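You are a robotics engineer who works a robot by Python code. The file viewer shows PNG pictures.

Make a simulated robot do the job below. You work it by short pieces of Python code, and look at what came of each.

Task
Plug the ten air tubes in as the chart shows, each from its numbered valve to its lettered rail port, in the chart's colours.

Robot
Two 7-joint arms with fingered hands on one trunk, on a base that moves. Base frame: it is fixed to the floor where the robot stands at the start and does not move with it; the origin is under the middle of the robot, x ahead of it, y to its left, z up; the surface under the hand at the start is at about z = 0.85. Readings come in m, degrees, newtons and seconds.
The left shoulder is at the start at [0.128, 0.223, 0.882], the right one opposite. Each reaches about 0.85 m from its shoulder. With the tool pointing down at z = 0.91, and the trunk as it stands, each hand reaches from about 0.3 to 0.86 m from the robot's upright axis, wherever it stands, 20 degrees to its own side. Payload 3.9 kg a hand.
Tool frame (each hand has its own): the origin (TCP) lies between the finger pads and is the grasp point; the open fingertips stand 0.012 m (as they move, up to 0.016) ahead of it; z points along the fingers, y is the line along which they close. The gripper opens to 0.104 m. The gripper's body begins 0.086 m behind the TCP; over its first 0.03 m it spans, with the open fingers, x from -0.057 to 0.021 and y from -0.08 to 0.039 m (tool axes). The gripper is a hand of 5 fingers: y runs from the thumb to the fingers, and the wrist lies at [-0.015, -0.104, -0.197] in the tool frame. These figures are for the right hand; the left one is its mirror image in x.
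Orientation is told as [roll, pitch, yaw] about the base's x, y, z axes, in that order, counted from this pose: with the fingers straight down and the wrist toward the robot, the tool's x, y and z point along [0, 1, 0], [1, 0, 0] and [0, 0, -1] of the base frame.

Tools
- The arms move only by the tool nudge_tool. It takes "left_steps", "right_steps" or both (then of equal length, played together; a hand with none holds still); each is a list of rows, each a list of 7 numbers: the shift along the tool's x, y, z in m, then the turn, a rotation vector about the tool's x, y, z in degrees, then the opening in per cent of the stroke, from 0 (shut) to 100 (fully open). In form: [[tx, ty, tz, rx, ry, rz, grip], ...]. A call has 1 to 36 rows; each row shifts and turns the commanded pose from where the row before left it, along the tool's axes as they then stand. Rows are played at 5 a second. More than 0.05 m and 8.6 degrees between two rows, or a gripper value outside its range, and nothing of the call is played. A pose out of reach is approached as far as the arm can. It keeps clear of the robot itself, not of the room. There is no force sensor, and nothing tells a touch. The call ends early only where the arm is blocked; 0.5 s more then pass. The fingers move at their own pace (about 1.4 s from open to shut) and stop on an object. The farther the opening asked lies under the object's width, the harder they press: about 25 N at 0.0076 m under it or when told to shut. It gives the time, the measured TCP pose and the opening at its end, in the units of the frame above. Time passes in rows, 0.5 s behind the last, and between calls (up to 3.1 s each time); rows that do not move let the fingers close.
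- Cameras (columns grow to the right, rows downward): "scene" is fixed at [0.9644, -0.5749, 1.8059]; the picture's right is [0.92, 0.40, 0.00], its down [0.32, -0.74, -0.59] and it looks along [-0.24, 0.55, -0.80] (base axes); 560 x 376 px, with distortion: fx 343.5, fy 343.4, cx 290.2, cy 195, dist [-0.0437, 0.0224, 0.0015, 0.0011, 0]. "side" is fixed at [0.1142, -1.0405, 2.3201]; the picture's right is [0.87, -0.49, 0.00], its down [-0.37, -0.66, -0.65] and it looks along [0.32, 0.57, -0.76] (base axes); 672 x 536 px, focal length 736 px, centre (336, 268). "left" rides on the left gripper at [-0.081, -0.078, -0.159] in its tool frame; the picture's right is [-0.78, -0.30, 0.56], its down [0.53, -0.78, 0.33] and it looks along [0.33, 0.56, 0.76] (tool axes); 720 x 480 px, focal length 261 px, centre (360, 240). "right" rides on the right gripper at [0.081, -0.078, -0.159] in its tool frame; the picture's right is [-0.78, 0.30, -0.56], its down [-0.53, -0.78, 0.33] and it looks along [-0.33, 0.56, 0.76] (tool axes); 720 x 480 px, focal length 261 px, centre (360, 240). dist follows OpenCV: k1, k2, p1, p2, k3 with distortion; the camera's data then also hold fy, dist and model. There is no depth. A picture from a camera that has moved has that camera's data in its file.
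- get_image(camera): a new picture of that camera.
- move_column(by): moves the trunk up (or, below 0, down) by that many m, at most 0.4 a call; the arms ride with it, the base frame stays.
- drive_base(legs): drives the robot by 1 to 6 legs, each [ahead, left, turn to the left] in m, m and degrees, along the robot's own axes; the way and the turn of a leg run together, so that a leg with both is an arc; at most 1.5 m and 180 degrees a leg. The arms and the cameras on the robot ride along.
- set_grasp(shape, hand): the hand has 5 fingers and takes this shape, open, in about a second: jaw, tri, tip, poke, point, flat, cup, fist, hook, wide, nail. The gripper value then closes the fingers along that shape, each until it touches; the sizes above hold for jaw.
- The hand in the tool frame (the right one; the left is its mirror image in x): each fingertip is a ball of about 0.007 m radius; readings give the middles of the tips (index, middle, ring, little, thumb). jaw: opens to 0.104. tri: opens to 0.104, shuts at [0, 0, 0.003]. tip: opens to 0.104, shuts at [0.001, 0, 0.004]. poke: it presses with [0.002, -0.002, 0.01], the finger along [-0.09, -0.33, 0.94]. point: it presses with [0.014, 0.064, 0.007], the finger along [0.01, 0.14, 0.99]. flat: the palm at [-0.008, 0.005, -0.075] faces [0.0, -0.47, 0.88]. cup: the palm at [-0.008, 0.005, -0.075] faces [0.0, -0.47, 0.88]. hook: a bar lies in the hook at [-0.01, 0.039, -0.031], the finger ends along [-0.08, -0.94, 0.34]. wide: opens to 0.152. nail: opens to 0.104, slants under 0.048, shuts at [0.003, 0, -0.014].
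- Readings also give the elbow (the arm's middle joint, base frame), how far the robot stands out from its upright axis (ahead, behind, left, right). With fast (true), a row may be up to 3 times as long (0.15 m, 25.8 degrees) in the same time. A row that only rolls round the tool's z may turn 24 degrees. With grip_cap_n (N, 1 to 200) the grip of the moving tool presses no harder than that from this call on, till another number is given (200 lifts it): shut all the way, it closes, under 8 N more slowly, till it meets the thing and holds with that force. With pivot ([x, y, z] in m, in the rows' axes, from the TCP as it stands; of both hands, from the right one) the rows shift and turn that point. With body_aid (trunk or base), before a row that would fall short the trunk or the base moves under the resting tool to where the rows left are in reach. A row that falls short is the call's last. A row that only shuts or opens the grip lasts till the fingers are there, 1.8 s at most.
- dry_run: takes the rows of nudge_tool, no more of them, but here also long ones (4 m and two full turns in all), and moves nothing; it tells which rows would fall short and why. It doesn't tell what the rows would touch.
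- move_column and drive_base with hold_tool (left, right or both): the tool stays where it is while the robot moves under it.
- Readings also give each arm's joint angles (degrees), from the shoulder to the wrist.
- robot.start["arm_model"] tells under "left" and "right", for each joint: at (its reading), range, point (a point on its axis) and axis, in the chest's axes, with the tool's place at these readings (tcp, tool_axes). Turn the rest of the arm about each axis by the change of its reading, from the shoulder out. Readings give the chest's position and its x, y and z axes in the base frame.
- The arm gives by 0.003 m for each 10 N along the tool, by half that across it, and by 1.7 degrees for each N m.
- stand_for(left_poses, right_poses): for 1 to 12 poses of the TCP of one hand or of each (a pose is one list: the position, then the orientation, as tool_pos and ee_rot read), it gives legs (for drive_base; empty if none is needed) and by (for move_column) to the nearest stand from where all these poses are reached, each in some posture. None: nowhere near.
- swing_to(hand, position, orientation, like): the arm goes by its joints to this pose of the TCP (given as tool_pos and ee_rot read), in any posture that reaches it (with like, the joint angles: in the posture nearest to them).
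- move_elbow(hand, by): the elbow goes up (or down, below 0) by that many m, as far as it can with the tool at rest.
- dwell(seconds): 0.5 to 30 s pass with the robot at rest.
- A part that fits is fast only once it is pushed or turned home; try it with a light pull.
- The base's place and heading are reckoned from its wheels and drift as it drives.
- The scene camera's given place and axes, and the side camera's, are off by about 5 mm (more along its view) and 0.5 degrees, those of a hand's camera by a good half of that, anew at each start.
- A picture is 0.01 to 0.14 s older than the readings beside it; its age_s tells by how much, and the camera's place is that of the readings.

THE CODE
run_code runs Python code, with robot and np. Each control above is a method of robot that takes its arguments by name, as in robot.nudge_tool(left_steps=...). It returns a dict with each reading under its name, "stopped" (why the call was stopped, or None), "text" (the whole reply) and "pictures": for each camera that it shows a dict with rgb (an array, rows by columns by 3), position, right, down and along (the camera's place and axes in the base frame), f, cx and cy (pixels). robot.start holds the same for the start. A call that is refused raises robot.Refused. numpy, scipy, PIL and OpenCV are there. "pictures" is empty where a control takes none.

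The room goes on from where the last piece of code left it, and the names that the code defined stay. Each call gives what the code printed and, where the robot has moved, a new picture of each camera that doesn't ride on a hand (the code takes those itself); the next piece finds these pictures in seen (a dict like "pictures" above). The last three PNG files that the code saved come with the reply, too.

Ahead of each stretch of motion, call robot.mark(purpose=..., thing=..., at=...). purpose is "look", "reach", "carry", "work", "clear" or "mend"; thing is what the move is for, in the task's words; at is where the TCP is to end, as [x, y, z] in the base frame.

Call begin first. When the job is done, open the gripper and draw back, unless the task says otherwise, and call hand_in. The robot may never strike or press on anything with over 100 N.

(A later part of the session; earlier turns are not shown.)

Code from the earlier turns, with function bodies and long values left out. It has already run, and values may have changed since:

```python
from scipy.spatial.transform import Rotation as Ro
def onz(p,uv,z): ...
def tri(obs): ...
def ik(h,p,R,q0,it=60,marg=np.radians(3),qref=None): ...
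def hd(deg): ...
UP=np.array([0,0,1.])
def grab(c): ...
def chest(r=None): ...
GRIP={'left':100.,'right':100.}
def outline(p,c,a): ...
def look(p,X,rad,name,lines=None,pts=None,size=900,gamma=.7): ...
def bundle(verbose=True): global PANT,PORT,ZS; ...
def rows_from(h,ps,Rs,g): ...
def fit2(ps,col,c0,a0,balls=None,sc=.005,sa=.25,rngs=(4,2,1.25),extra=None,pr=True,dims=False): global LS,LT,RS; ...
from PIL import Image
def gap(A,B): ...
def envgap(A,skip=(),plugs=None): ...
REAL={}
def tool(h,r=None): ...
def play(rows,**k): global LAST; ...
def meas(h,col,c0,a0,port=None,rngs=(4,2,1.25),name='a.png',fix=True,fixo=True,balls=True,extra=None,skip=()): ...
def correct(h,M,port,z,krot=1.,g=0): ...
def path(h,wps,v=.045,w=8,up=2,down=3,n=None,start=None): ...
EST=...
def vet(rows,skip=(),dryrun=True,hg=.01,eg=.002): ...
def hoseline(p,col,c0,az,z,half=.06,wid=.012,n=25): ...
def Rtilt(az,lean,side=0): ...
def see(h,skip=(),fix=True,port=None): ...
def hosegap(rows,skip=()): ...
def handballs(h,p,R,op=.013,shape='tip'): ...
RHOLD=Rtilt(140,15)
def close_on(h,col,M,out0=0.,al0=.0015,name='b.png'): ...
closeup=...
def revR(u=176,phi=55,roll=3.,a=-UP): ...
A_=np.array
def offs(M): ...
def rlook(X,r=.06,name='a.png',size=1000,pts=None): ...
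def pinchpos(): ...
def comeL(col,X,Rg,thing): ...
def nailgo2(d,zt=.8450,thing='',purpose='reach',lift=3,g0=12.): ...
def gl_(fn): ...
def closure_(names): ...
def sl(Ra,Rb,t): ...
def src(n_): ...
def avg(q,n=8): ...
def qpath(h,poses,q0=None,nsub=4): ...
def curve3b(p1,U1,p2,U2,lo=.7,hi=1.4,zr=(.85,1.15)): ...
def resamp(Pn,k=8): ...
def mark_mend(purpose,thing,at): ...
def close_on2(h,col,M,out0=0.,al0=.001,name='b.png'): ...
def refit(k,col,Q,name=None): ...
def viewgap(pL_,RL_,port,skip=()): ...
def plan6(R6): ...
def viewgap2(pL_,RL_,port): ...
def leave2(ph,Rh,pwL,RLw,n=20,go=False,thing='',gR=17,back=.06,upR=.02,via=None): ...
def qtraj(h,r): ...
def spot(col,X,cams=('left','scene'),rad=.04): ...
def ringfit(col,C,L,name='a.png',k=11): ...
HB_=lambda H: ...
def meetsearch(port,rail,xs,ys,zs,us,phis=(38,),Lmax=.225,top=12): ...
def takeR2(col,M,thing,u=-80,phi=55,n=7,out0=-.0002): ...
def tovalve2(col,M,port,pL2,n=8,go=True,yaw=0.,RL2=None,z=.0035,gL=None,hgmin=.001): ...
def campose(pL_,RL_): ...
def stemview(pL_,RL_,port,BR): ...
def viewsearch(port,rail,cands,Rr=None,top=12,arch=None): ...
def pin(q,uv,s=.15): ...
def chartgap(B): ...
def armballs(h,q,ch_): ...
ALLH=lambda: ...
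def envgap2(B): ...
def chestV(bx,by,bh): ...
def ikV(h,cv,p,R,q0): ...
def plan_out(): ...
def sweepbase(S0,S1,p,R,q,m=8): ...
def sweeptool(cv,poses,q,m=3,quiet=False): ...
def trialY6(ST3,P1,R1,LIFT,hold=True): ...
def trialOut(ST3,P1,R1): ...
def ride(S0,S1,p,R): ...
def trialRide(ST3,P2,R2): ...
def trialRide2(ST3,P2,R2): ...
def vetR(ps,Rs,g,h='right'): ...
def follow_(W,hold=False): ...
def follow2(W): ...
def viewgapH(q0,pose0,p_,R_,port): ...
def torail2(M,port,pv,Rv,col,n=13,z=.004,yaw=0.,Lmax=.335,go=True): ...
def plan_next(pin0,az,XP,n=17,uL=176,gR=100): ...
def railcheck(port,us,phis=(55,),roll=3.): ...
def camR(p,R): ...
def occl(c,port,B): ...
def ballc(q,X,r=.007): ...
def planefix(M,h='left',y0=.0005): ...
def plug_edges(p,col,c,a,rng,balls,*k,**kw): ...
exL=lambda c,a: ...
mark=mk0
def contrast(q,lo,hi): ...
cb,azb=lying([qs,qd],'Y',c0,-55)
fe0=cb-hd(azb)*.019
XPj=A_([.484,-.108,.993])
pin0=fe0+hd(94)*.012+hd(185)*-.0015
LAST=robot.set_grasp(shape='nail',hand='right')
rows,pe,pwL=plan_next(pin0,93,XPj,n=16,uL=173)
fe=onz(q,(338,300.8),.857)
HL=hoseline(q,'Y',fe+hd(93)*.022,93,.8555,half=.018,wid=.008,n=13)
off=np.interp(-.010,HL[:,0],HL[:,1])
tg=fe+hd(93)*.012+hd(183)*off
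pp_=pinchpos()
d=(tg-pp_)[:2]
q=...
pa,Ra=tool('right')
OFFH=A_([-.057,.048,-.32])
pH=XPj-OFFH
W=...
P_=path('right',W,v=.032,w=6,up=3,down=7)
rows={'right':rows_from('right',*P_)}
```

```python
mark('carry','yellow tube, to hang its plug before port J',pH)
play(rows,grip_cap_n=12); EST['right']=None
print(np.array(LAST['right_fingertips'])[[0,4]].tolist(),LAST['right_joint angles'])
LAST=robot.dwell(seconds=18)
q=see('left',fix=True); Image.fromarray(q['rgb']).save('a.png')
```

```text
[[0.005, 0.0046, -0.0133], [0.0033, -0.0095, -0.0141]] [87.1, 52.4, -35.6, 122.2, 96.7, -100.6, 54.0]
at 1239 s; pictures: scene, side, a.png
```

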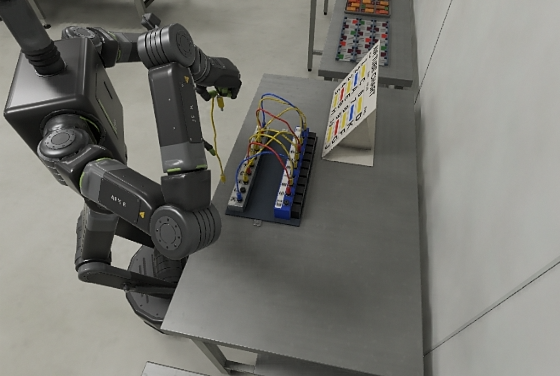

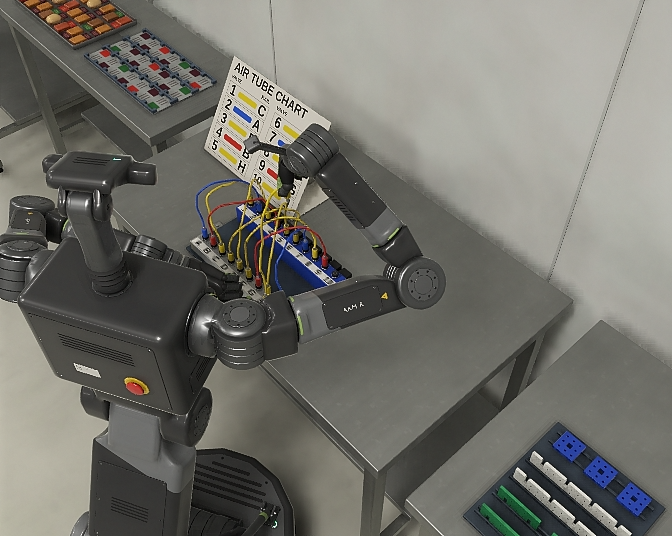

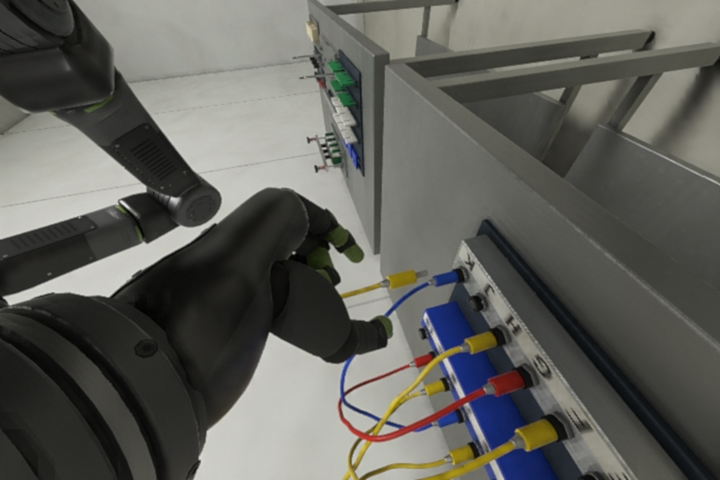

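```python
X=tri([(q,(402,280)),(grab('scene'),(223,178))])[0]; print(X.round(4)); Xs=[]
for i in range(4):
    LAST=robot.dwell(seconds=(.6,.9,.7,1.1)[i]); X_,r_=spot('Y',X,rad=.02); Xs.append(X_); print(X_.round(4),np.abs(r_).max().round(1))
X=np.mean(Xs,0); qL=see('left',fix=True); qs=avg(grab('scene'),6); qd=avg(grab('side'),6); qR_=see('right',fix=True); print(qL['n'],qL['shift'].round(1),qR_['n'],qR_['shift'].round(1))
for nm,Q_ in (('L+R',[qL,qR_]),('L+scene',[qL,qs])):
    c,a,Es=fit2(Q_,'Y',X,-UP,None,sc=.01,sa=.3,rngs=(5,3,2,1.25)); print(nm,c.round(4),a.round(3))
ims=[look(q,c,.03*q['f']/np.linalg.norm(c-q['position']),None,size=500,gamma=.7,lines=outline(q,c,a)).resize((500,500)) for q in [qL,qs,qR_]]+[look(qs,REAL['right'][0],25,None,size=500,gamma=.7).resize((500,500))]
W_=Image.new('RGB',(2000,500)); [W_.paste(i,(500*j,0)) for j,i in enumerate(ims)]; W_.save('d2.png')
```

```text
[ 0.4873 -0.1289  0.9789]
[ 0.4899 -0.1217  0.9785] 0.1
[ 0.4899 -0.1232  0.9784] 0.4
[ 0.4904 -0.1249  0.9782] 1.1
[ 0.4884 -0.1267  0.9785] 0.7
5 [ 0.1 -1.5 -0.5] 7 [-1.5 -1.1  1.6]
fit [ 0.4917 -0.1241  0.9781] [-0.011  0.    -1.   ] [[72, 36, 0], [26, 0, 0]] [[-0.17, 0.14, None], [0.15, None, None]]
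L+R [ 0.4917 -0.1241  0.9781] [-0.011  0.    -1.   ]
fit [ 0.4887 -0.1223  0.9796] [-0.044  0.014 -0.999] [[66, 37, 0], [15, 0, 3]] [[-0.12, 0.1, None], [-0.04, None, -0.21]]
L+scene [ 0.4887 -0.1223  0.9796] [-0.044  0.014 -0.999]
at 1244 s; pictures: scene, side, d2.png
```

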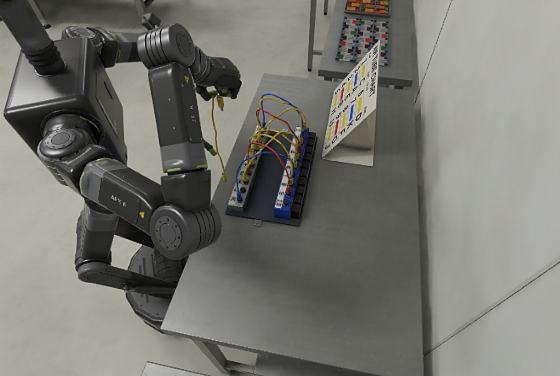

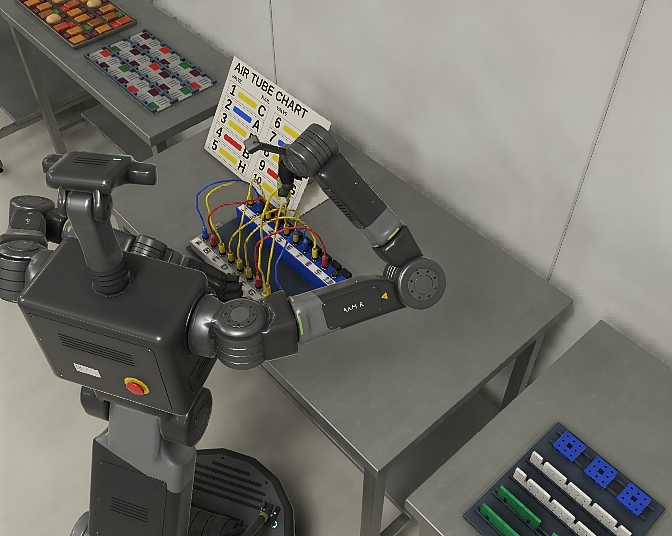

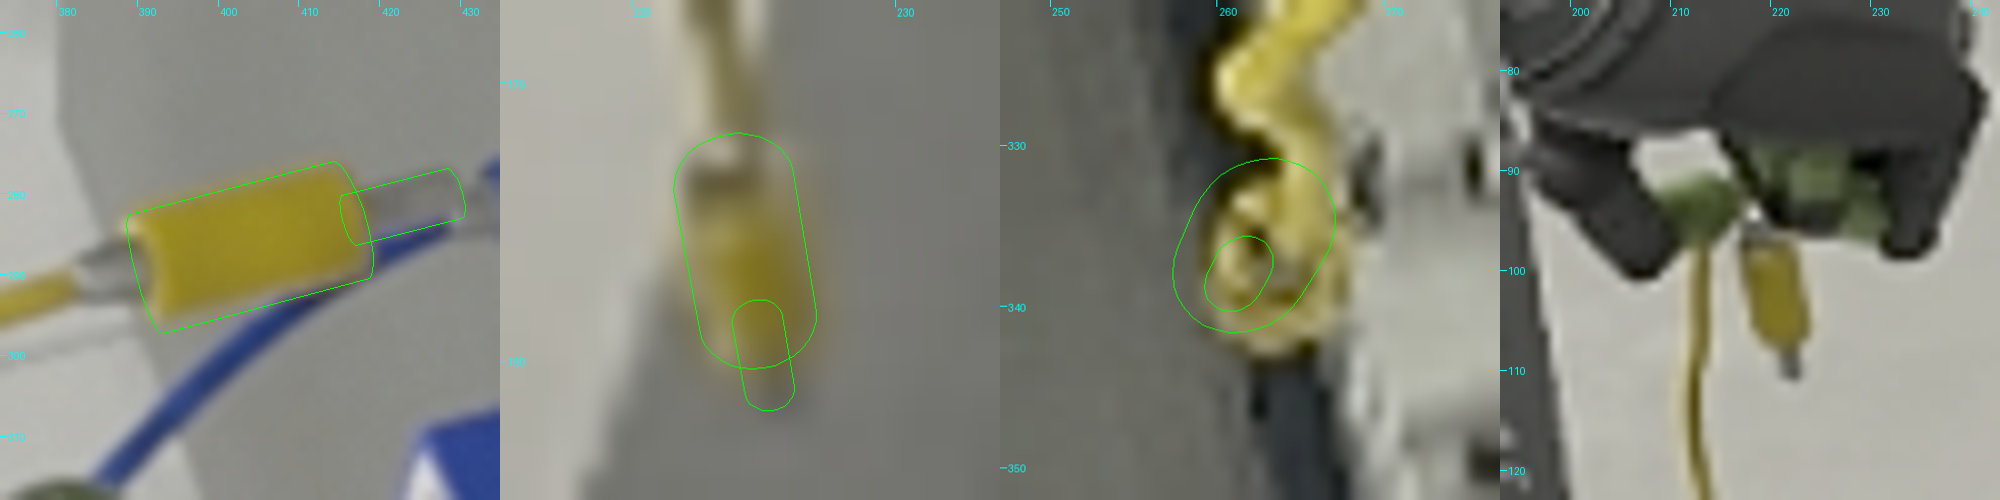

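```python
LAST=robot.dwell(seconds=10); Xs=[]
for i in range(3):
    LAST=robot.dwell(seconds=(.6,.9,.7,1.1)[i]); X_,r_=spot('Y',X,rad=.02); Xs.append(X_); print(X_.round(4),np.abs(r_).max().round(1))
X=np.mean(Xs,0); qL=see('left',fix=True); qs=avg(grab('scene'),6); qR_=see('right',fix=True); print(qL['n'],qL['shift'].round(1),qR_['n'],qR_['shift'].round(1))
for nm,Q_ in (('L+R',[qL,qR_]),('L+scene',[qL,qs]),('all',[qL,qs,qR_])):
    c,a,Es=fit2(Q_,'Y',X,-UP,None,sc=.01,sa=.3,rngs=(5,3,2,1.25)); print(nm,c.round(4),a.round(3))
ims=[look(q,c,.03*q['f']/np.linalg.norm(c-q['position']),None,size=600,gamma=.7,lines=outline(q,c,a)).resize((600,600)) for q in [qL,qs,qR_]]
W_=Image.new('RGB',(1800,600)); [W_.paste(i,(600*j,0)) for j,i in enumerate(ims)]; W_.save('d3.png')
```

```text
[ 0.4889 -0.1266  0.9784] 0.0
[ 0.489  -0.1267  0.9783] 0.0
[ 0.4888 -0.1266  0.9784] 0.0
5 [ 0.1 -1.5 -0.5] 8 [-1.5 -1.2  1.8]
fit [ 0.4906 -0.1271  0.9785] [-0.02  -0.008 -1.   ] [[71, 37, 0], [26, 0, 4]] [[-0.25, -0.17, None], [0.14, None, 0.75]]
L+R [ 0.4906 -0.1271  0.9785] [-0.02  -0.008 -1.   ]
fit [ 0.4877 -0.1252  0.9797] [-0.034 -0.003 -0.999] [[67, 38, 0], [14, 0, 3]] [[-0.16, -0.11, None], [-0.31, None, 0.05]]
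L+scene [ 0.4877 -0.1252  0.9797] [-0.034 -0.003 -0.999]
fit [ 0.4901 -0.1277  0.9784] [ 0.001  0.014 -1.   ] [[71, 37, 0], [14, 0, 3], [27, 0, 2]] [[-0.33, -0.22, None], [-0.88, None, -0.76], [0.11, None, 0.15]]
all [ 0.4901 -0.1277  0.9784] [ 0.001  0.014 -1.   ]
at 1257 s; pictures: scene, side, d3.png
```

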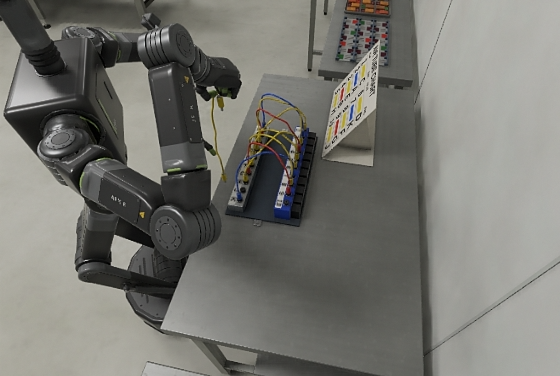

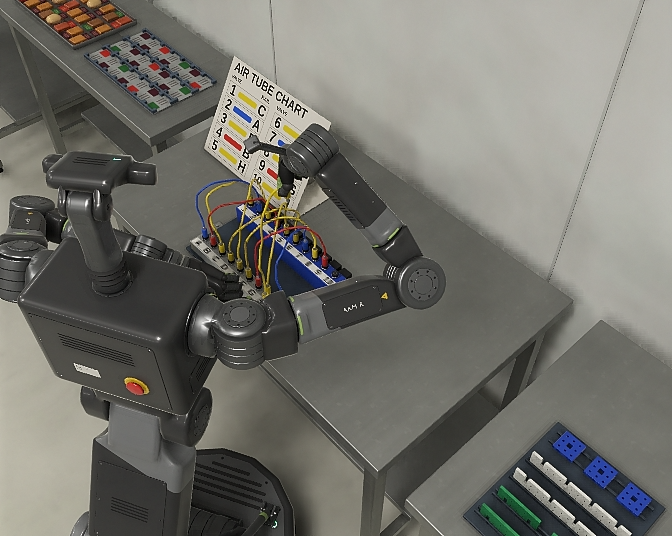

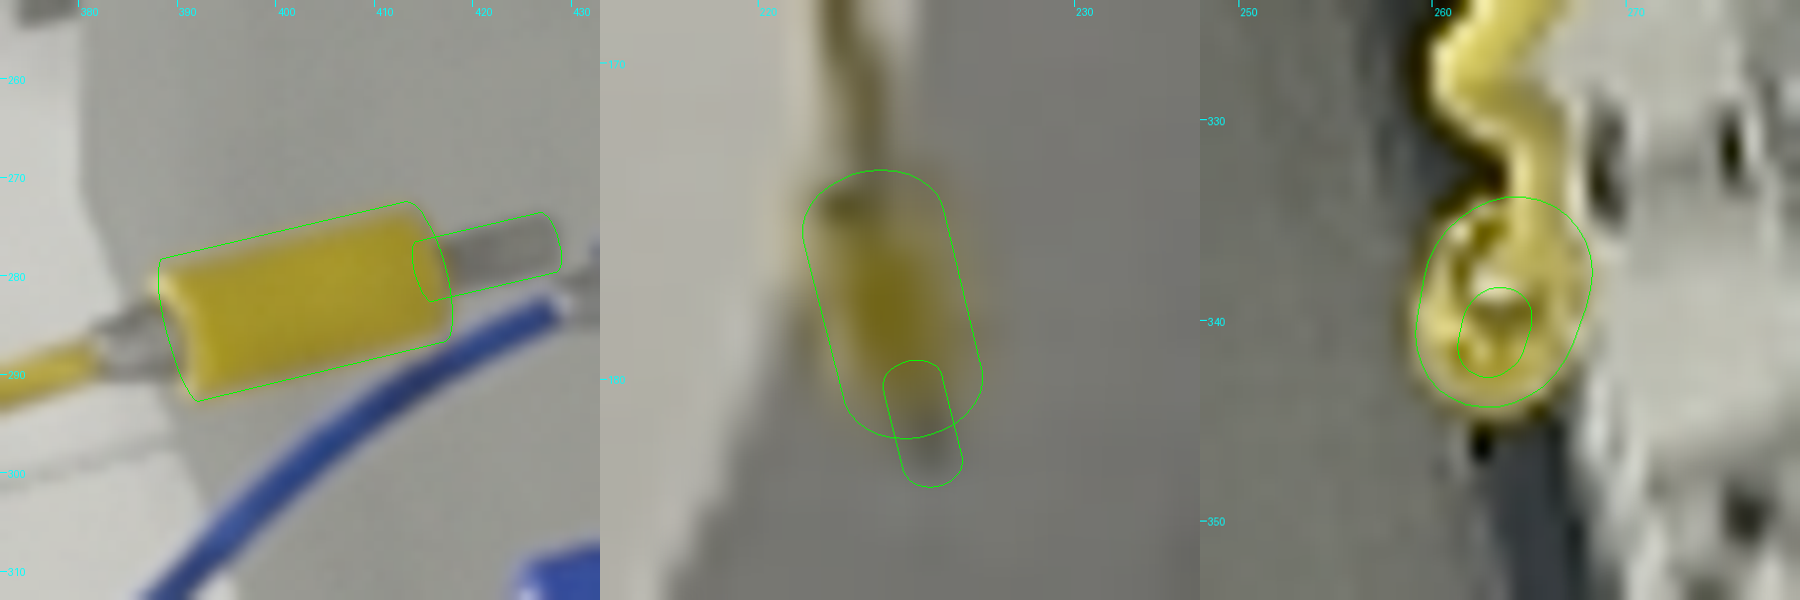

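```python
Xp=A_([.489,-.1265,.9787]); ap=A_([-.015,.0,-1.]); ap/=np.linalg.norm(ap)
M=comeL('Y',Xp+[-.0015,0,-.001],revR(172,a=ap),'yellow tube, hanging plug')
qL,qR_=M['Q'][:2]; qs=avg(grab('scene'),8); p,R=REAL['left']; F=np.array(LAST['left_fingertips'])[[0,4]]@R.T+p
print(F.round(4),Xp,((Xp-p)@R*1e3).round(1)); qR_=avg(qR_,4)
ims=[look(q,Xp,.035*q['f']/np.linalg.norm(Xp-q['position']),None,size=700,gamma=.65,lines=outline(q,Xp,ap)+[ballc(q,f_) for f_ in F]).resize((700,700)) for q in (qL,qs,qR_)]
W_=Image.new('RGB',(2100,700)); [W_.paste(i,(700*j,0)) for j,i in enumerate(ims)]; W_.save('d4.png')
```

```text
8 rows; hands gap 0.225 at 1 env {'left': (0.057, 7)}
  left margin 9.0 joint 4 jump 4.0 min|q6| 27.0 err 0.0002 end [58, 29, -94, 122, 31, -27, -36] row max 0.018 0.3
fit [ 0.491  -0.1269  0.9785] [ 0.042 -0.045 -0.998] [[66, 45, 0], [24, 0, 3]] [[-0.06, -0.26, None], [0.04, None, 0.39]]
left in hand: c [ 1.3 -0.9  7. ] a [-0.779 -0.012  0.627] phi 51.1 | outward 3.5 along 1.1
cams [(4, [-1.2, -1.4, 0.2]), (10, [-1.5, -1.2, 2.0])] open 0.0179
fit [ 0.4922 -0.1277  0.9784] [ 0.078 -0.066 -0.995] [[66, 39, 0], [25, 0, 1]] [[-0.03, -0.23, None], [0.06, None, 0.02]]
moved [ 1.1 -0.7 -0.2]
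left in hand: c [ 1.6 -0.6  7.6] a [-0.767 -0.004  0.642] phi 50.1 | outward 4.0 along 1.3
tip [ 0.4 19.6  5. ] 6.89 [29, 17]
tip [ -0.5 -16.5   3.1] 7.91 [22, 8]
plug outward of index, thumb [2.7 4.7] along [0.8 1.2] y -3.4
[[ 0.4853 -0.1443  0.9807]
 [ 0.4897 -0.1089  0.9785]] [ 0.489  -0.1265  0.9787] [ 0.2 -1.   5.2]
at 1260 s; pictures: scene, side, a.png
```

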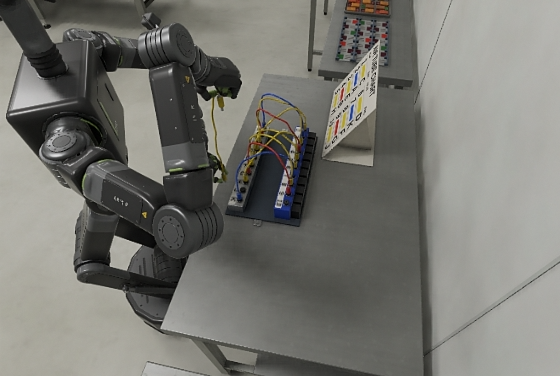

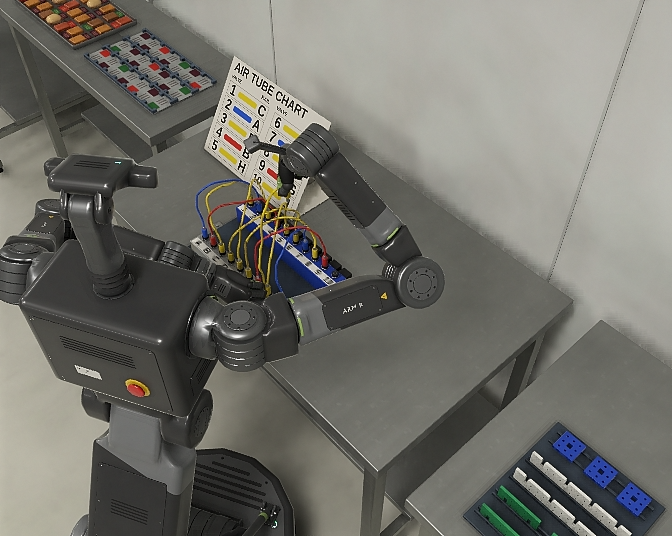

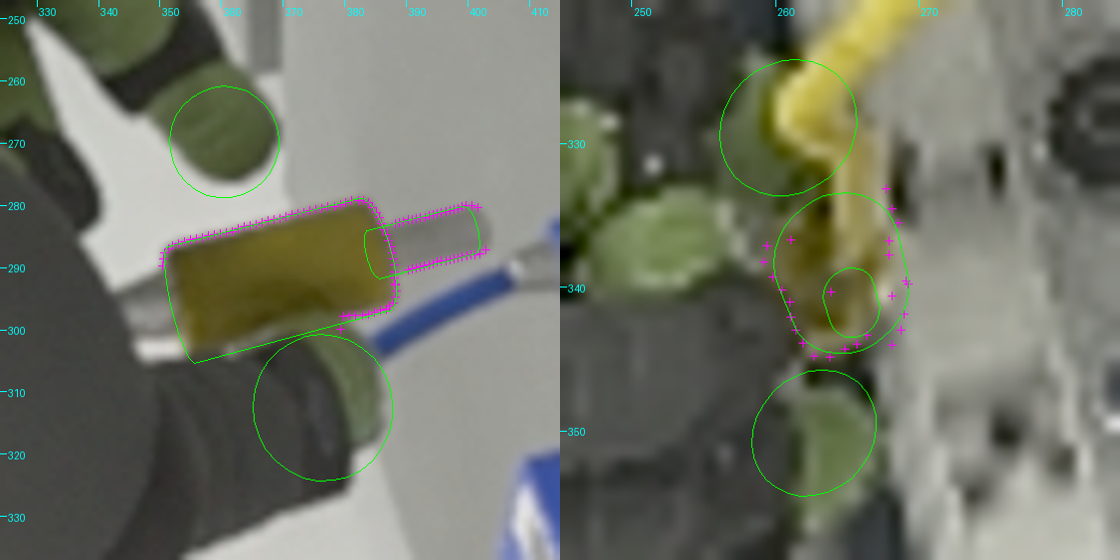

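View /workdir/runs/start0/d4.png

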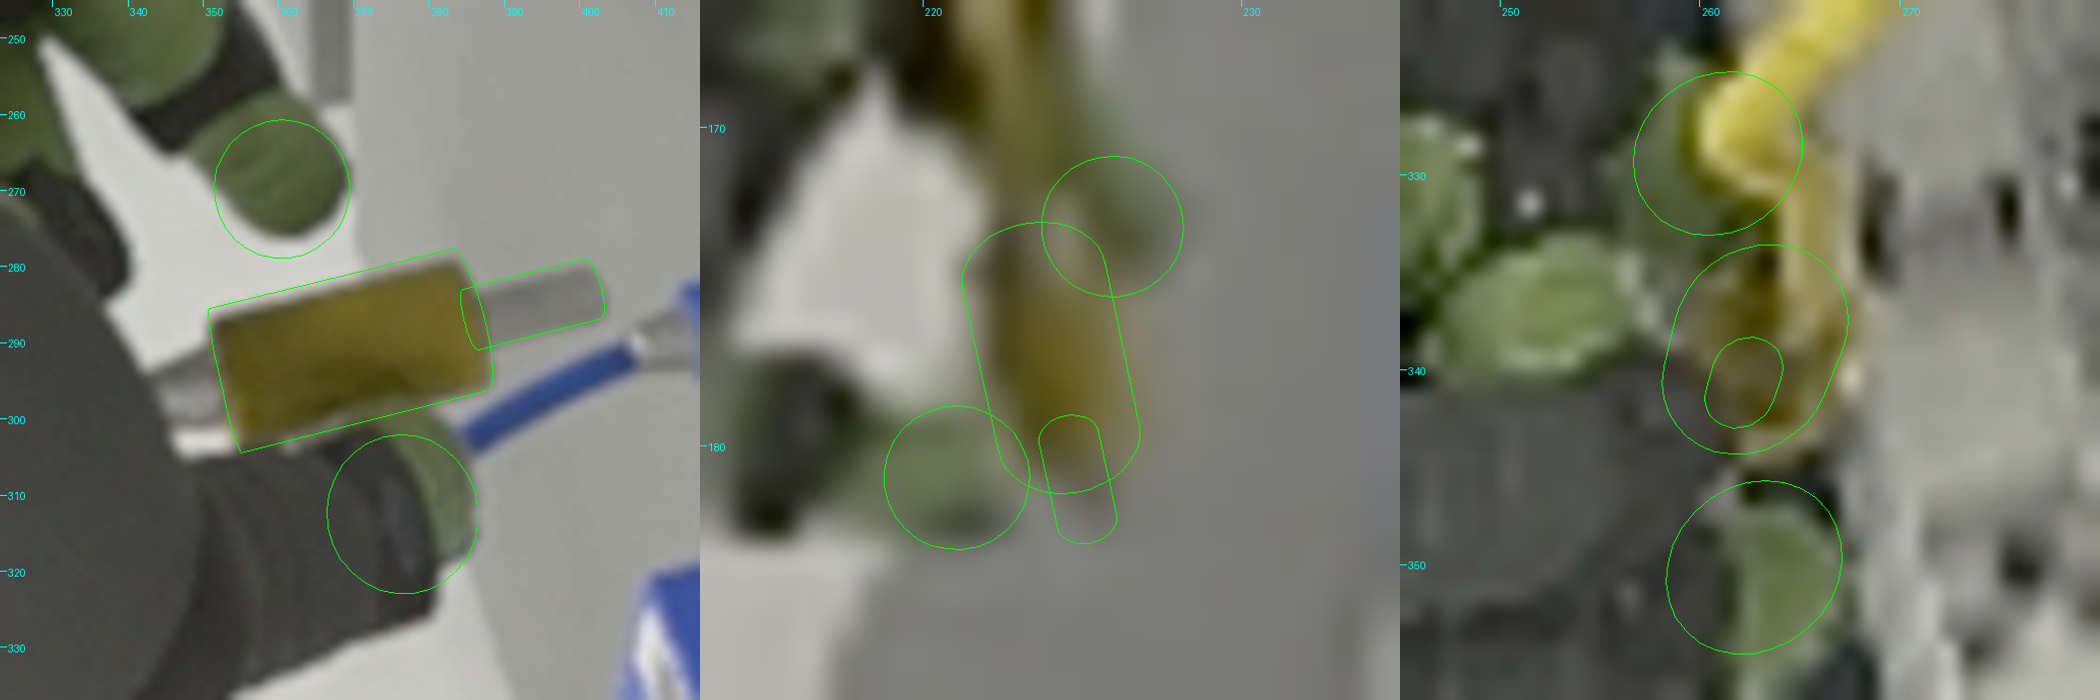

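```python
M['c']=Xp+[.0009,-.0003,0]; M['a']=A_([.0,-.01,-1.]); M['pose']=REAL['left']
M=close_on('left','Y',M,out0=.0003,al0=.001); F0=np.array(LAST['left_fingertips'])[[0,4]]; print(F0.tolist())
for y0 in(.0007,.0012,.0018): planefix(M,y0=y0)
qL,qR_=M['Q'][:2]; qs=avg(grab('scene'),8); p,R=REAL['left']; F=F0@R.T+p; qR_=avg(qR_,6)
ims=[look(q,M['c'],.03*q['f']/np.linalg.norm(Xp-q['position']),None,size=700,gamma=.65,lines=outline(q,M['c'],M['a'])+[ballc(q,f_) for f_ in F]).resize((700,700)) for q in (qL,qs,qR_)]
W_=Image.new('RGB',(2100,700)); [W_.paste(i,(700*j,0)) for j,i in enumerate(ims)]; W_.save('d5.png')
```

```text
shift [2.2 0.5 0.2]
fit [ 0.4922 -0.1297  0.979 ] [ 0.007 -0.122 -0.993] [[58, 37, 0], [14, 0, 4]] [[-0.07, -0.2, None], [-0.52, None, 0.47]]
left in hand: c [1.  2.3 6.3] a [-0.792  0.068  0.607] phi 52.6 | outward 2.8 along 1.0
cams [(4, [-1.4, -2.3, 1.4]), (8, [-1.5, -1.2, 1.8])] open 0.0079
plug moved [ 2.3 -2.9  0.3]
[[-0.0008, 0.0117, 0.0044], [-0.0002, -0.0117, 0.0029]]
on the pinch plane [-0.5  0.7  3.1] outward -0.7 along 0.2
on the pinch plane [-0.   1.2  4.1] outward 0.4 along 0.5
on the pinch plane [0.6 1.8 5.4] outward 1.8 along 0.8
at 1262 s; pictures: scene, side, b.png
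```

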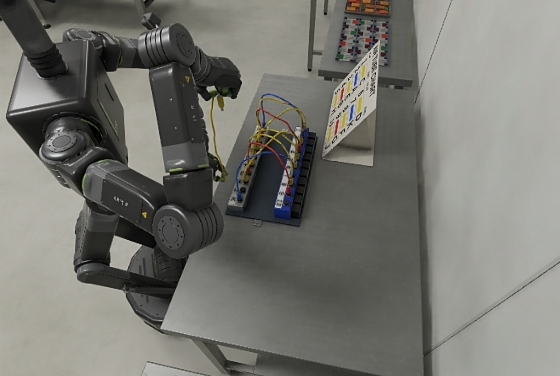

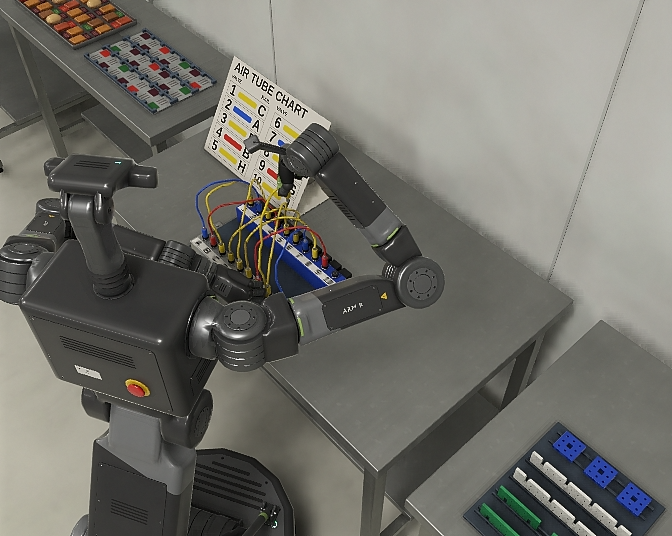

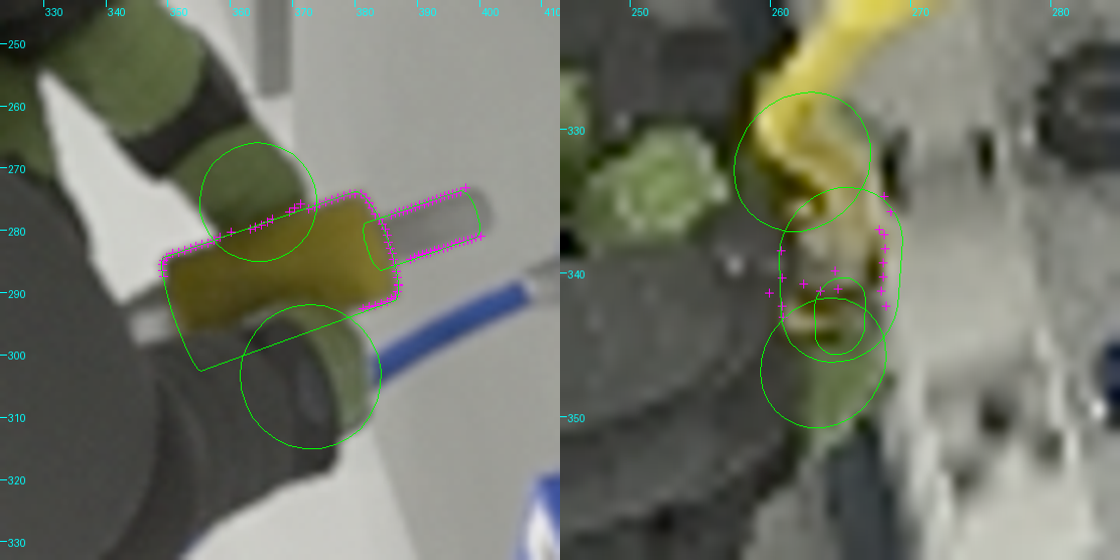

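View /workdir/runs/start0/d5.png

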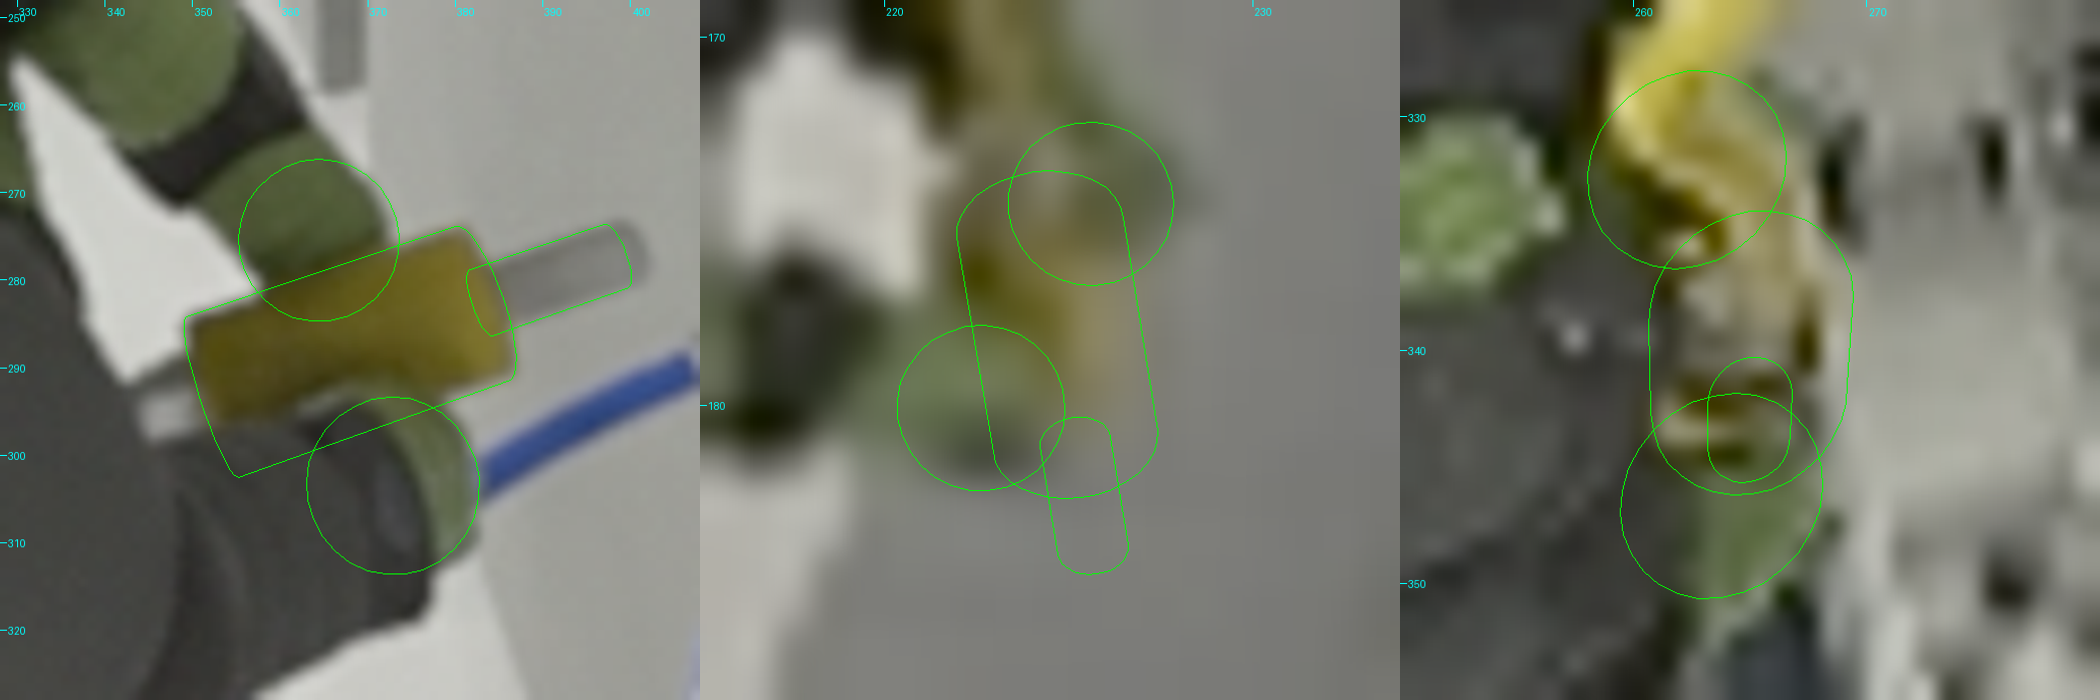

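```python
p,R=REAL['left']
M=meas('left','Y',p+R@[.0003,.0015,.0047],R@A_([-.82,.03,.57]),name='a.png',rngs=(3,2,1.25),extra=lambda c,a:np.array([((c-p)@R[:,1]-.0016)/.00008]))
qR=see('right',fix=False); poseR=REAL['right']
peL,ReL,_=correct('left',M,'J',.004,krot=1.); BL=handballs('left',peL,ReL,.013); print(peL.round(4),np.degrees(np.arctan2(-ReL[1,2],-ReL[0,2]))%360)
out=[]
for az,tl in((145,22),(145,15),(155,22),(135,15),(135,22),(160,30),(150,30)):
  Rv=Rtilt(az,tl)
  for x in(.665,.68,.695,.71,.725):
    for y in(-.19,-.175,-.16,-.145,-.13):
      for z in(1.15,1.165,1.18,1.195):
        pv=A_([x,y,z]); sp=np.linalg.norm(pv+UP*.01-PORT['J']-UP*.032)
        if sp>.315 or sp<.295: continue
        vg,uv=viewgapH(qR,poseR,pv,Rv,'J'); v=min(list(vg.values())+[15]); c=camR(pv,Rv)
        out.append((v,az,tl,pv.round(3).tolist(),round(sp,3),vg,occl(c,'J',BL),uv.tolist(),c.round(2).tolist()))
out.sort(key=lambda o:-o[0])
for o in out[:30]: print(*o)
```

```text
fit [ 0.491  -0.1288  0.9793] [-0.001 -0.12  -0.993] [[54, 44, 0], [14, 0, 4]] [[-0.08, -0.22, None], [-0.41, None, 0.05]]
left in hand: c [0.5 1.6 5.1] a [-0.797  0.067  0.6  ] phi 53.1 | outward 1.5 along 0.6
cams [(4, [-1.3, -2.3, 1.4]), (9, [-1.5, -1.1, 1.9])] open 0.0079
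[ 0.5329 -0.106   0.9343] 174.85427019403633
15 145 22 [0.71, -0.16, 1.165] 0.301 {} [3.7, 3.1, 4.5] [193.0, 346.0] [0.65, -0.21, 1.34]
15 145 22 [0.71, -0.145, 1.165] 0.299 {} [4.2, 3.5, 4.6] [193.0, 357.0] [0.65, -0.2, 1.34]
15 145 22 [0.725, -0.19, 1.15] 0.305 {} [3.9, 2.8, 4.4] [177.0, 326.0] [0.67, -0.24, 1.33]
15 145 22 [0.725, -0.175, 1.15] 0.301 {} [4.2, 3.1, 4.5] [177.0, 336.0] [0.67, -0.23, 1.33]
15 145 22 [0.725, -0.175, 1.165] 0.313 {} [4.1, 3.1, 4.5] [181.0, 339.0] [0.67, -0.23, 1.34]
15 145 22 [0.725, -0.16, 1.15] 0.298 {} [4.6, 3.5, 4.5] [177.0, 348.0] [0.67, -0.21, 1.33]
15 145 22 [0.725, -0.16, 1.165] 0.31 {} [4.5, 3.5, 4.5] [181.0, 349.0] [0.67, -0.21, 1.34]
15 145 22 [0.725, -0.145, 1.15] 0.296 {} [5.0, 3.9, 4.6] [177.0, 359.0] [0.67, -0.2, 1.33]
15 145 22 [0.725, -0.145, 1.165] 0.308 {} [4.9, 3.9, 4.6] [181.0, 360.0] [0.67, -0.2, 1.34]
15 145 22 [0.725, -0.13, 1.165] 0.306 {} [5.4, 4.3, 4.6] [180.0, 372.0] [0.67, -0.18, 1.34]
15 145 15 [0.725, -0.19, 1.15] 0.305 {} [3.3, 2.5, 4.5] [150.0, 313.0] [0.65, -0.23, 1.33]
15 145 15 [0.725, -0.175, 1.15] 0.301 {} [3.6, 3.0, 4.5] [149.0, 324.0] [0.65, -0.22, 1.33]
15 145 15 [0.725, -0.175, 1.165] 0.313 {} [3.5, 2.9, 4.5] [153.0, 327.0] [0.65, -0.22, 1.34]
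15 145 15 [0.725, -0.16, 1.15] 0.298 {} [4.1, 3.4, 4.5] [149.0, 336.0] [0.65, -0.2, 1.33]
15 145 15 [0.725, -0.16, 1.165] 0.31 {} [4.0, 3.4, 4.6] [153.0, 338.0] [0.65, -0.2, 1.34]
15 145 15 [0.725, -0.145, 1.15] 0.296 {} [4.6, 3.8, 4.6] [148.0, 348.0] [0.65, -0.19, 1.33]
15 145 15 [0.725, -0.145, 1.165] 0.308 {} [4.5, 3.8, 4.6] [152.0, 350.0] [0.65, -0.19, 1.34]
15 145 15 [0.725, -0.13, 1.165] 0.306 {} [5.0, 4.3, 12.9] [152.0, 362.0] [0.65, -0.17, 1.34]
15 155 22 [0.71, -0.13, 1.165] 0.297 {} [4.9, 4.0, 4.6] [198.0, 345.0] [0.66, -0.19, 1.34]
15 155 22 [0.725, -0.175, 1.15] 0.301 {} [4.6, 3.2, 4.5] [189.0, 312.0] [0.68, -0.24, 1.33]
15 155 22 [0.725, -0.16, 1.15] 0.298 {} [4.9, 3.6, 4.5] [187.0, 322.0] [0.68, -0.22, 1.33]
15 155 22 [0.725, -0.16, 1.165] 0.31 {} [4.8, 3.6, 4.5] [190.0, 325.0] [0.68, -0.22, 1.34]
15 155 22 [0.725, -0.145, 1.15] 0.296 {} [5.3, 4.0, 4.6] [185.0, 333.0] [0.68, -0.21, 1.33]
15 155 22 [0.725, -0.145, 1.165] 0.308 {} [5.1, 3.9, 4.6] [188.0, 335.0] [0.68, -0.21, 1.34]
15 155 22 [0.725, -0.13, 1.165] 0.306 {} [5.6, 4.3, 4.6] [186.0, 346.0] [0.68, -0.19, 1.34]
15 135 15 [0.71, -0.19, 1.15] 0.296 {} [2.5, 2.3, 4.5] [152.0, 337.0] [0.63, -0.22, 1.33]
15 135 15 [0.71, -0.19, 1.165] 0.308 {} [2.4, 2.3, 4.5] [156.0, 338.0] [0.63, -0.22, 1.34]
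15 135 15 [0.71, -0.175, 1.165] 0.304 {} [2.9, 2.8, 4.5] [158.0, 349.0] [0.63, -0.2, 1.34]
15 135 15 [0.725, -0.19, 1.15] 0.305 {} [3.3, 2.7, 4.5] [138.0, 342.0] [0.65, -0.22, 1.33]
15 135 15 [0.725, -0.175, 1.15] 0.301 {} [3.7, 3.2, 4.5] [140.0, 353.0] [0.65, -0.2, 1.33]
at 1262 s; pictures: a.png
```

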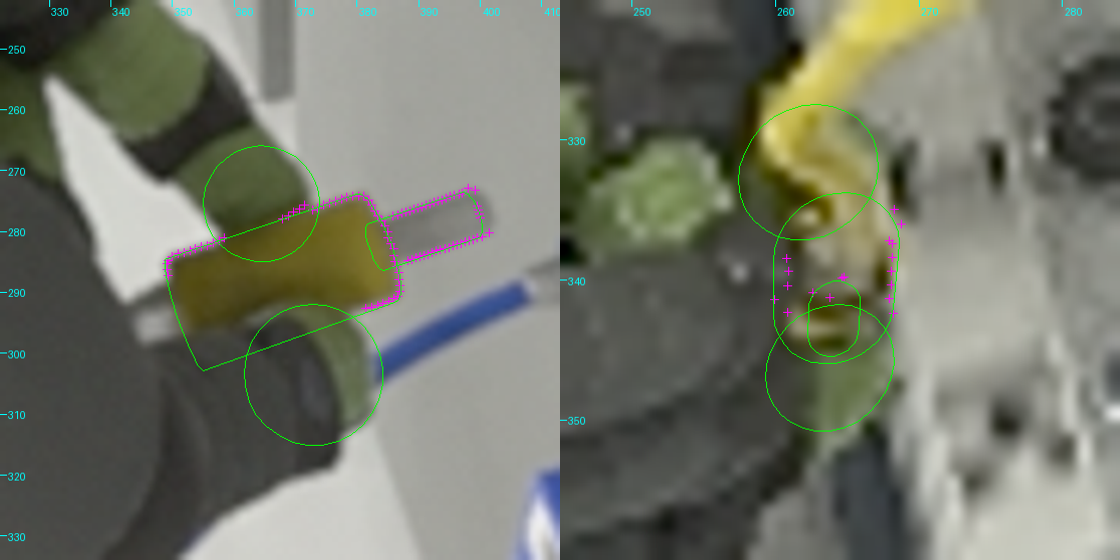

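```python
pv=A_([.705,-.145,1.168]); Rv=Rtilt(145,22); print(viewgapH(qR,poseR,pv,Rv,'J'))
M0=M; pe,Re,_=correct('left',M0,'J',.004,krot=1.); print(Re.round(2)); ch_=chest()
for yaw in(-8,-5,-2,1,4):
    Y_=Ro.from_rotvec(UP*np.radians(yaw)).as_matrix(); p2=PORT['J']+Y_@(pe-PORT['J']); R2=Y_@Re
    q=np.radians(LAST['left_joint angles']); o=[]
    for dz,rl in((0,0),(.010,1),(.0195,3)):
        R3=Ro.from_rotvec(hd(175+yaw)*np.radians(rl)).as_matrix()@R2
        q,e=ik('left',ch_[1].T@(p2-UP*dz-ch_[0]),ch_[1].T@R3,q,marg=np.radians(1)); B=handballs('left',p2-UP*dz,R3,.013)
        o.append((round(float(envgap(B,('J',))),4),round(float(envgap(handballs('left',p2-UP*dz,R3,.02),('J',))),4),round(float(gap(B,ALLH())),4),np.degrees(q[4:]).round().astype(int).tolist()))
    print(yaw,o)
torail2(M0,'J',pv,Rv,'Y',yaw=-2.,go=False)
```

```text
({'7': 14}, array([198., 357.]))
[[ 0.59 -0.14  0.8 ]
 [-0.14 -0.99 -0.07]
 [ 0.8  -0.07 -0.6 ]]
-8 [(0.0058, 0.0031, 0.0054, [51, -10, -49]), (0.0037, 0.0002, 0.0036, [51, -8, -50]), (0.0029, -0.0, 0.0039, [52, -4, -50])]
-5 [(0.0064, 0.0036, 0.0048, [45, -16, -46]), (0.0044, 0.0009, 0.0027, [45, -13, -47]), (0.0031, 0.0007, 0.0028, [46, -10, -47])]
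-2 [(0.007, 0.0042, 0.0041, [40, -21, -43]), (0.0051, 0.0017, 0.0018, [40, -18, -43]), (0.0031, 0.0015, 0.0017, [40, -15, -44])]
1 [(0.0076, 0.0046, 0.0031, [35, -25, -40]), (0.0059, 0.0026, 0.001, [35, -23, -40]), (0.0031, 0.0024, 0.0006, [35, -19, -41])]
4 [(0.0063, 0.0041, 0.0021, [31, -29, -37]), (0.0056, 0.0034, 0.0003, [30, -27, -38]), (0.0031, 0.0034, -0.0004, [30, -24, -38])]
13 rows; hands gap 0.203 at 7 env {'left': (0.007, 12), 'right': (0.203, 10)}
  left margin 22.0 joint 4 jump 2.0 min|q6| 20.0 err 0.0002 end [67, 24, -102, 109, 40, -20, -43] row max 0.01 1.0
  right margin 13.0 joint 6 jump 5.0 min|q6| 81.0 err 0.0002 end [64, 53, -38, 94, 90, -81, 14] row max 0.029 1.0
  hoses {'left': (0.004, 11, '7'), 'right': (0.113, 9, '9')}
span 0.324 0.285
at 1262 s; pictures: scene, side
```

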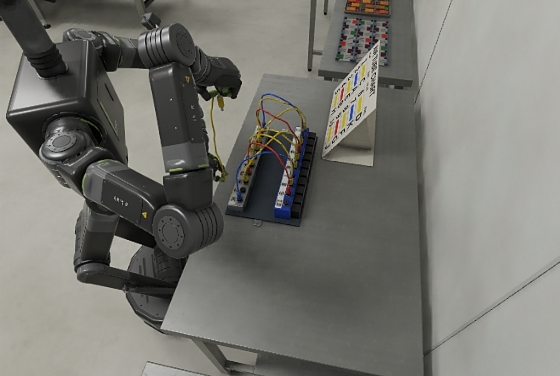

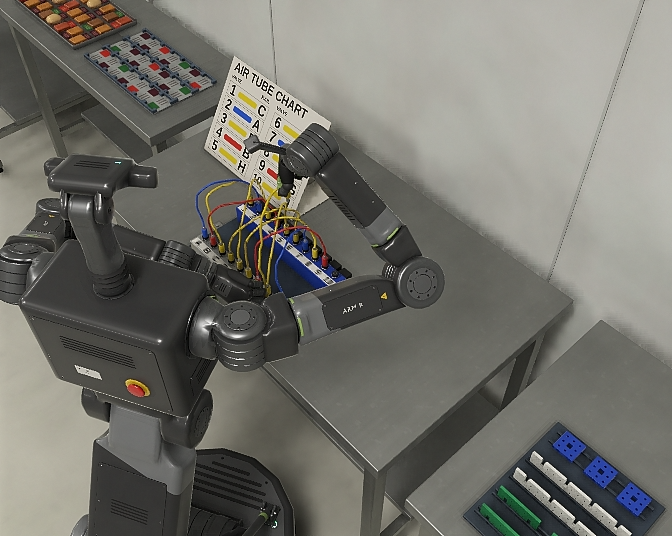

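```python
play({'left':[[0,0,0,0,0,0,0.]]*2},grip_cap_n=25); LAST=robot.dwell(seconds=.5); p,R=REAL['left']
M=meas('left','Y',M['c'],M['a'],name='a.png',rngs=(4,3,2,1.25),extra=lambda c,a:np.array([((c-p)@R[:,1]-.0017)/.0002])); print(np.array(LAST['left_fingertips'])[[0,4]].tolist())
```

```text
fit [ 0.49   -0.1291  0.9795] [ 0.024 -0.102 -0.994] [[56, 41, 0], [14, 0, 6]] [[-0.03, -0.26, None], [0.06, None, -1.04]]
left in hand: c [0.1 2.  4.2] a [-0.785  0.047  0.618] phi 51.8 | outward 0.5 along 0.4
cams [(4, [-1.4, -2.3, 1.3]), (9, [-1.5, -1.1, 1.8])] open 0.0069
[[-0.0008, 0.0117, 0.0044], [-0.0001, -0.0106, 0.0022]]
at 1263 s; pictures: scene, side, a.png
```

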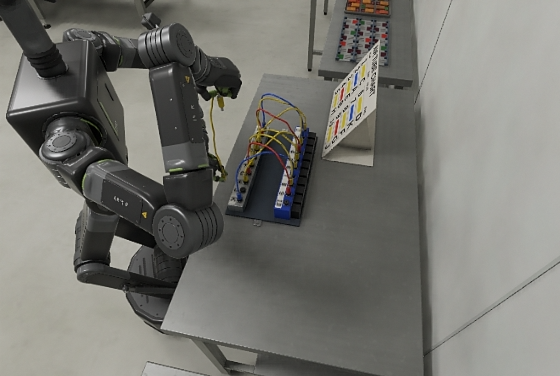

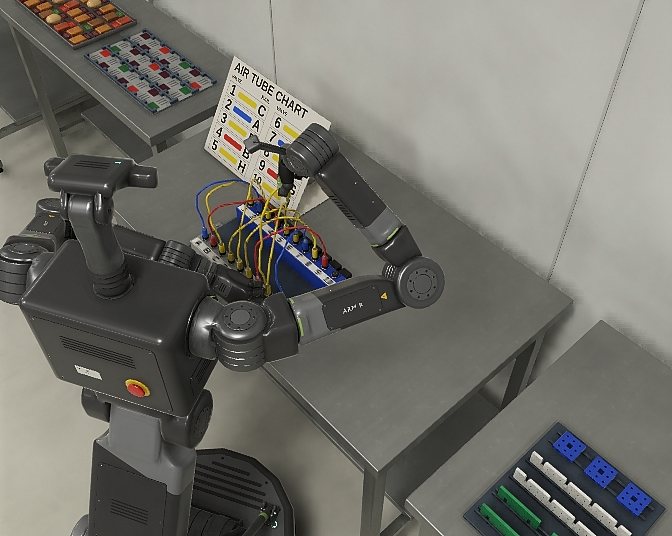

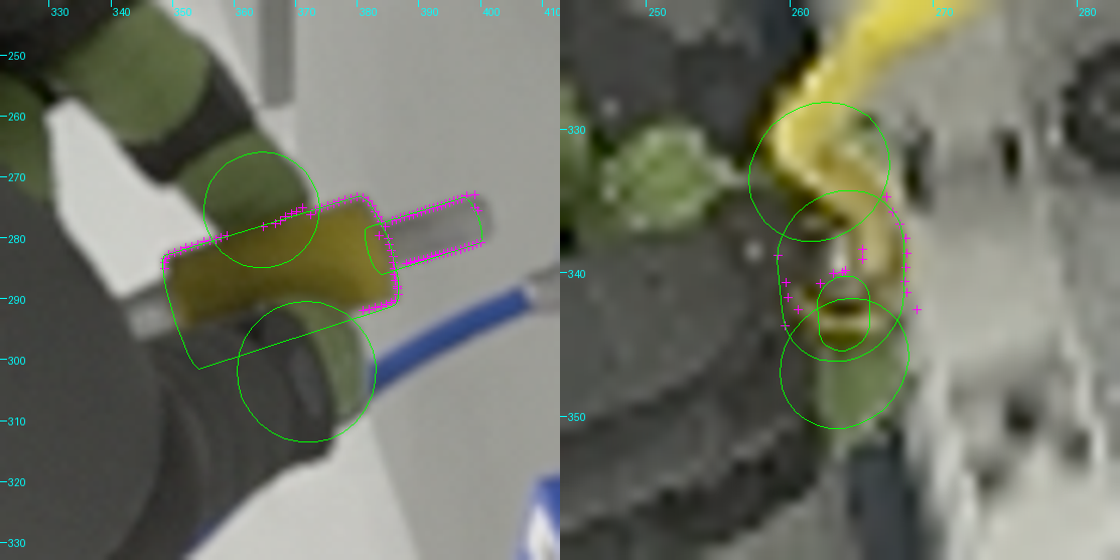

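```python
aH=A_([-.81,.025,.585]); aH/=np.linalg.norm(aH); M['H']=(A_([.0001,.0019,.0042]),aH); p,R=M['pose']; M['c']=p+R@M['H'][0]; M['a']=R@aH
M0=M; pe,Re,_=correct('left',M0,'J',.004,krot=1.); u_=np.degrees(np.arctan2(-Re[1,2],-Re[0,2]))%360; print(pe.round(4),u_)
M=torail2(M0,'J',pv,Rv,'Y',yaw=171.5-u_,go=True); closeup(M,'J'); print(offs(M),np.array(LAST['left_fingertips'])[[0,4]].tolist(),LAST['left_joint angles'])
```

```text
[ 0.5338 -0.1057  0.934 ] 172.99181151466556
13 rows; hands gap 0.204 at 7 env {'left': (0.006, 12), 'right': (0.203, 10)}
  left margin 22.0 joint 4 jump 2.0 min|q6| 18.0 err 0.0002 end [65, 25, -102, 108, 38, -18, -42] row max 0.011 0.7
  right margin 13.0 joint 6 jump 5.0 min|q6| 81.0 err 0.0002 end [64, 53, -38, 94, 90, -81, 14] row max 0.029 1.0
  hoses {'left': (0.003, 12, '7'), 'right': (0.113, 9, '9')}
span 0.324 0.285
fit [ 0.5372 -0.1074  0.9316] [-0.038  0.033 -0.999] [[60, 52, 0], [18, 0, 8]] [[-0.12, -0.31, None], [-0.11, None, 0.09]]
left in hand: c [-0.1  2.   4. ] a [-0.839 -0.003  0.544] phi 57.0 | outward 0.3 along 0.3
tip - port [-0.8  1.5  4.1] tilt 2.9 cams [(5, [-1.5, -2.0, 1.0]), (6, [-2.0, -0.3, 0.2])] open 0.0069
(np.float64(0.0002935291290196833), np.float64(0.000335453649528936), np.float64(0.0019704830177431245)) [[-0.0008, 0.0117, 0.0044], [-0.0001, -0.0106, 0.0022]] [64.2, 25.2, -100.5, 108.8, 36.6, -18.4, -41.3]
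at 1267 s; pictures: scene, side, a.png, b.png
```

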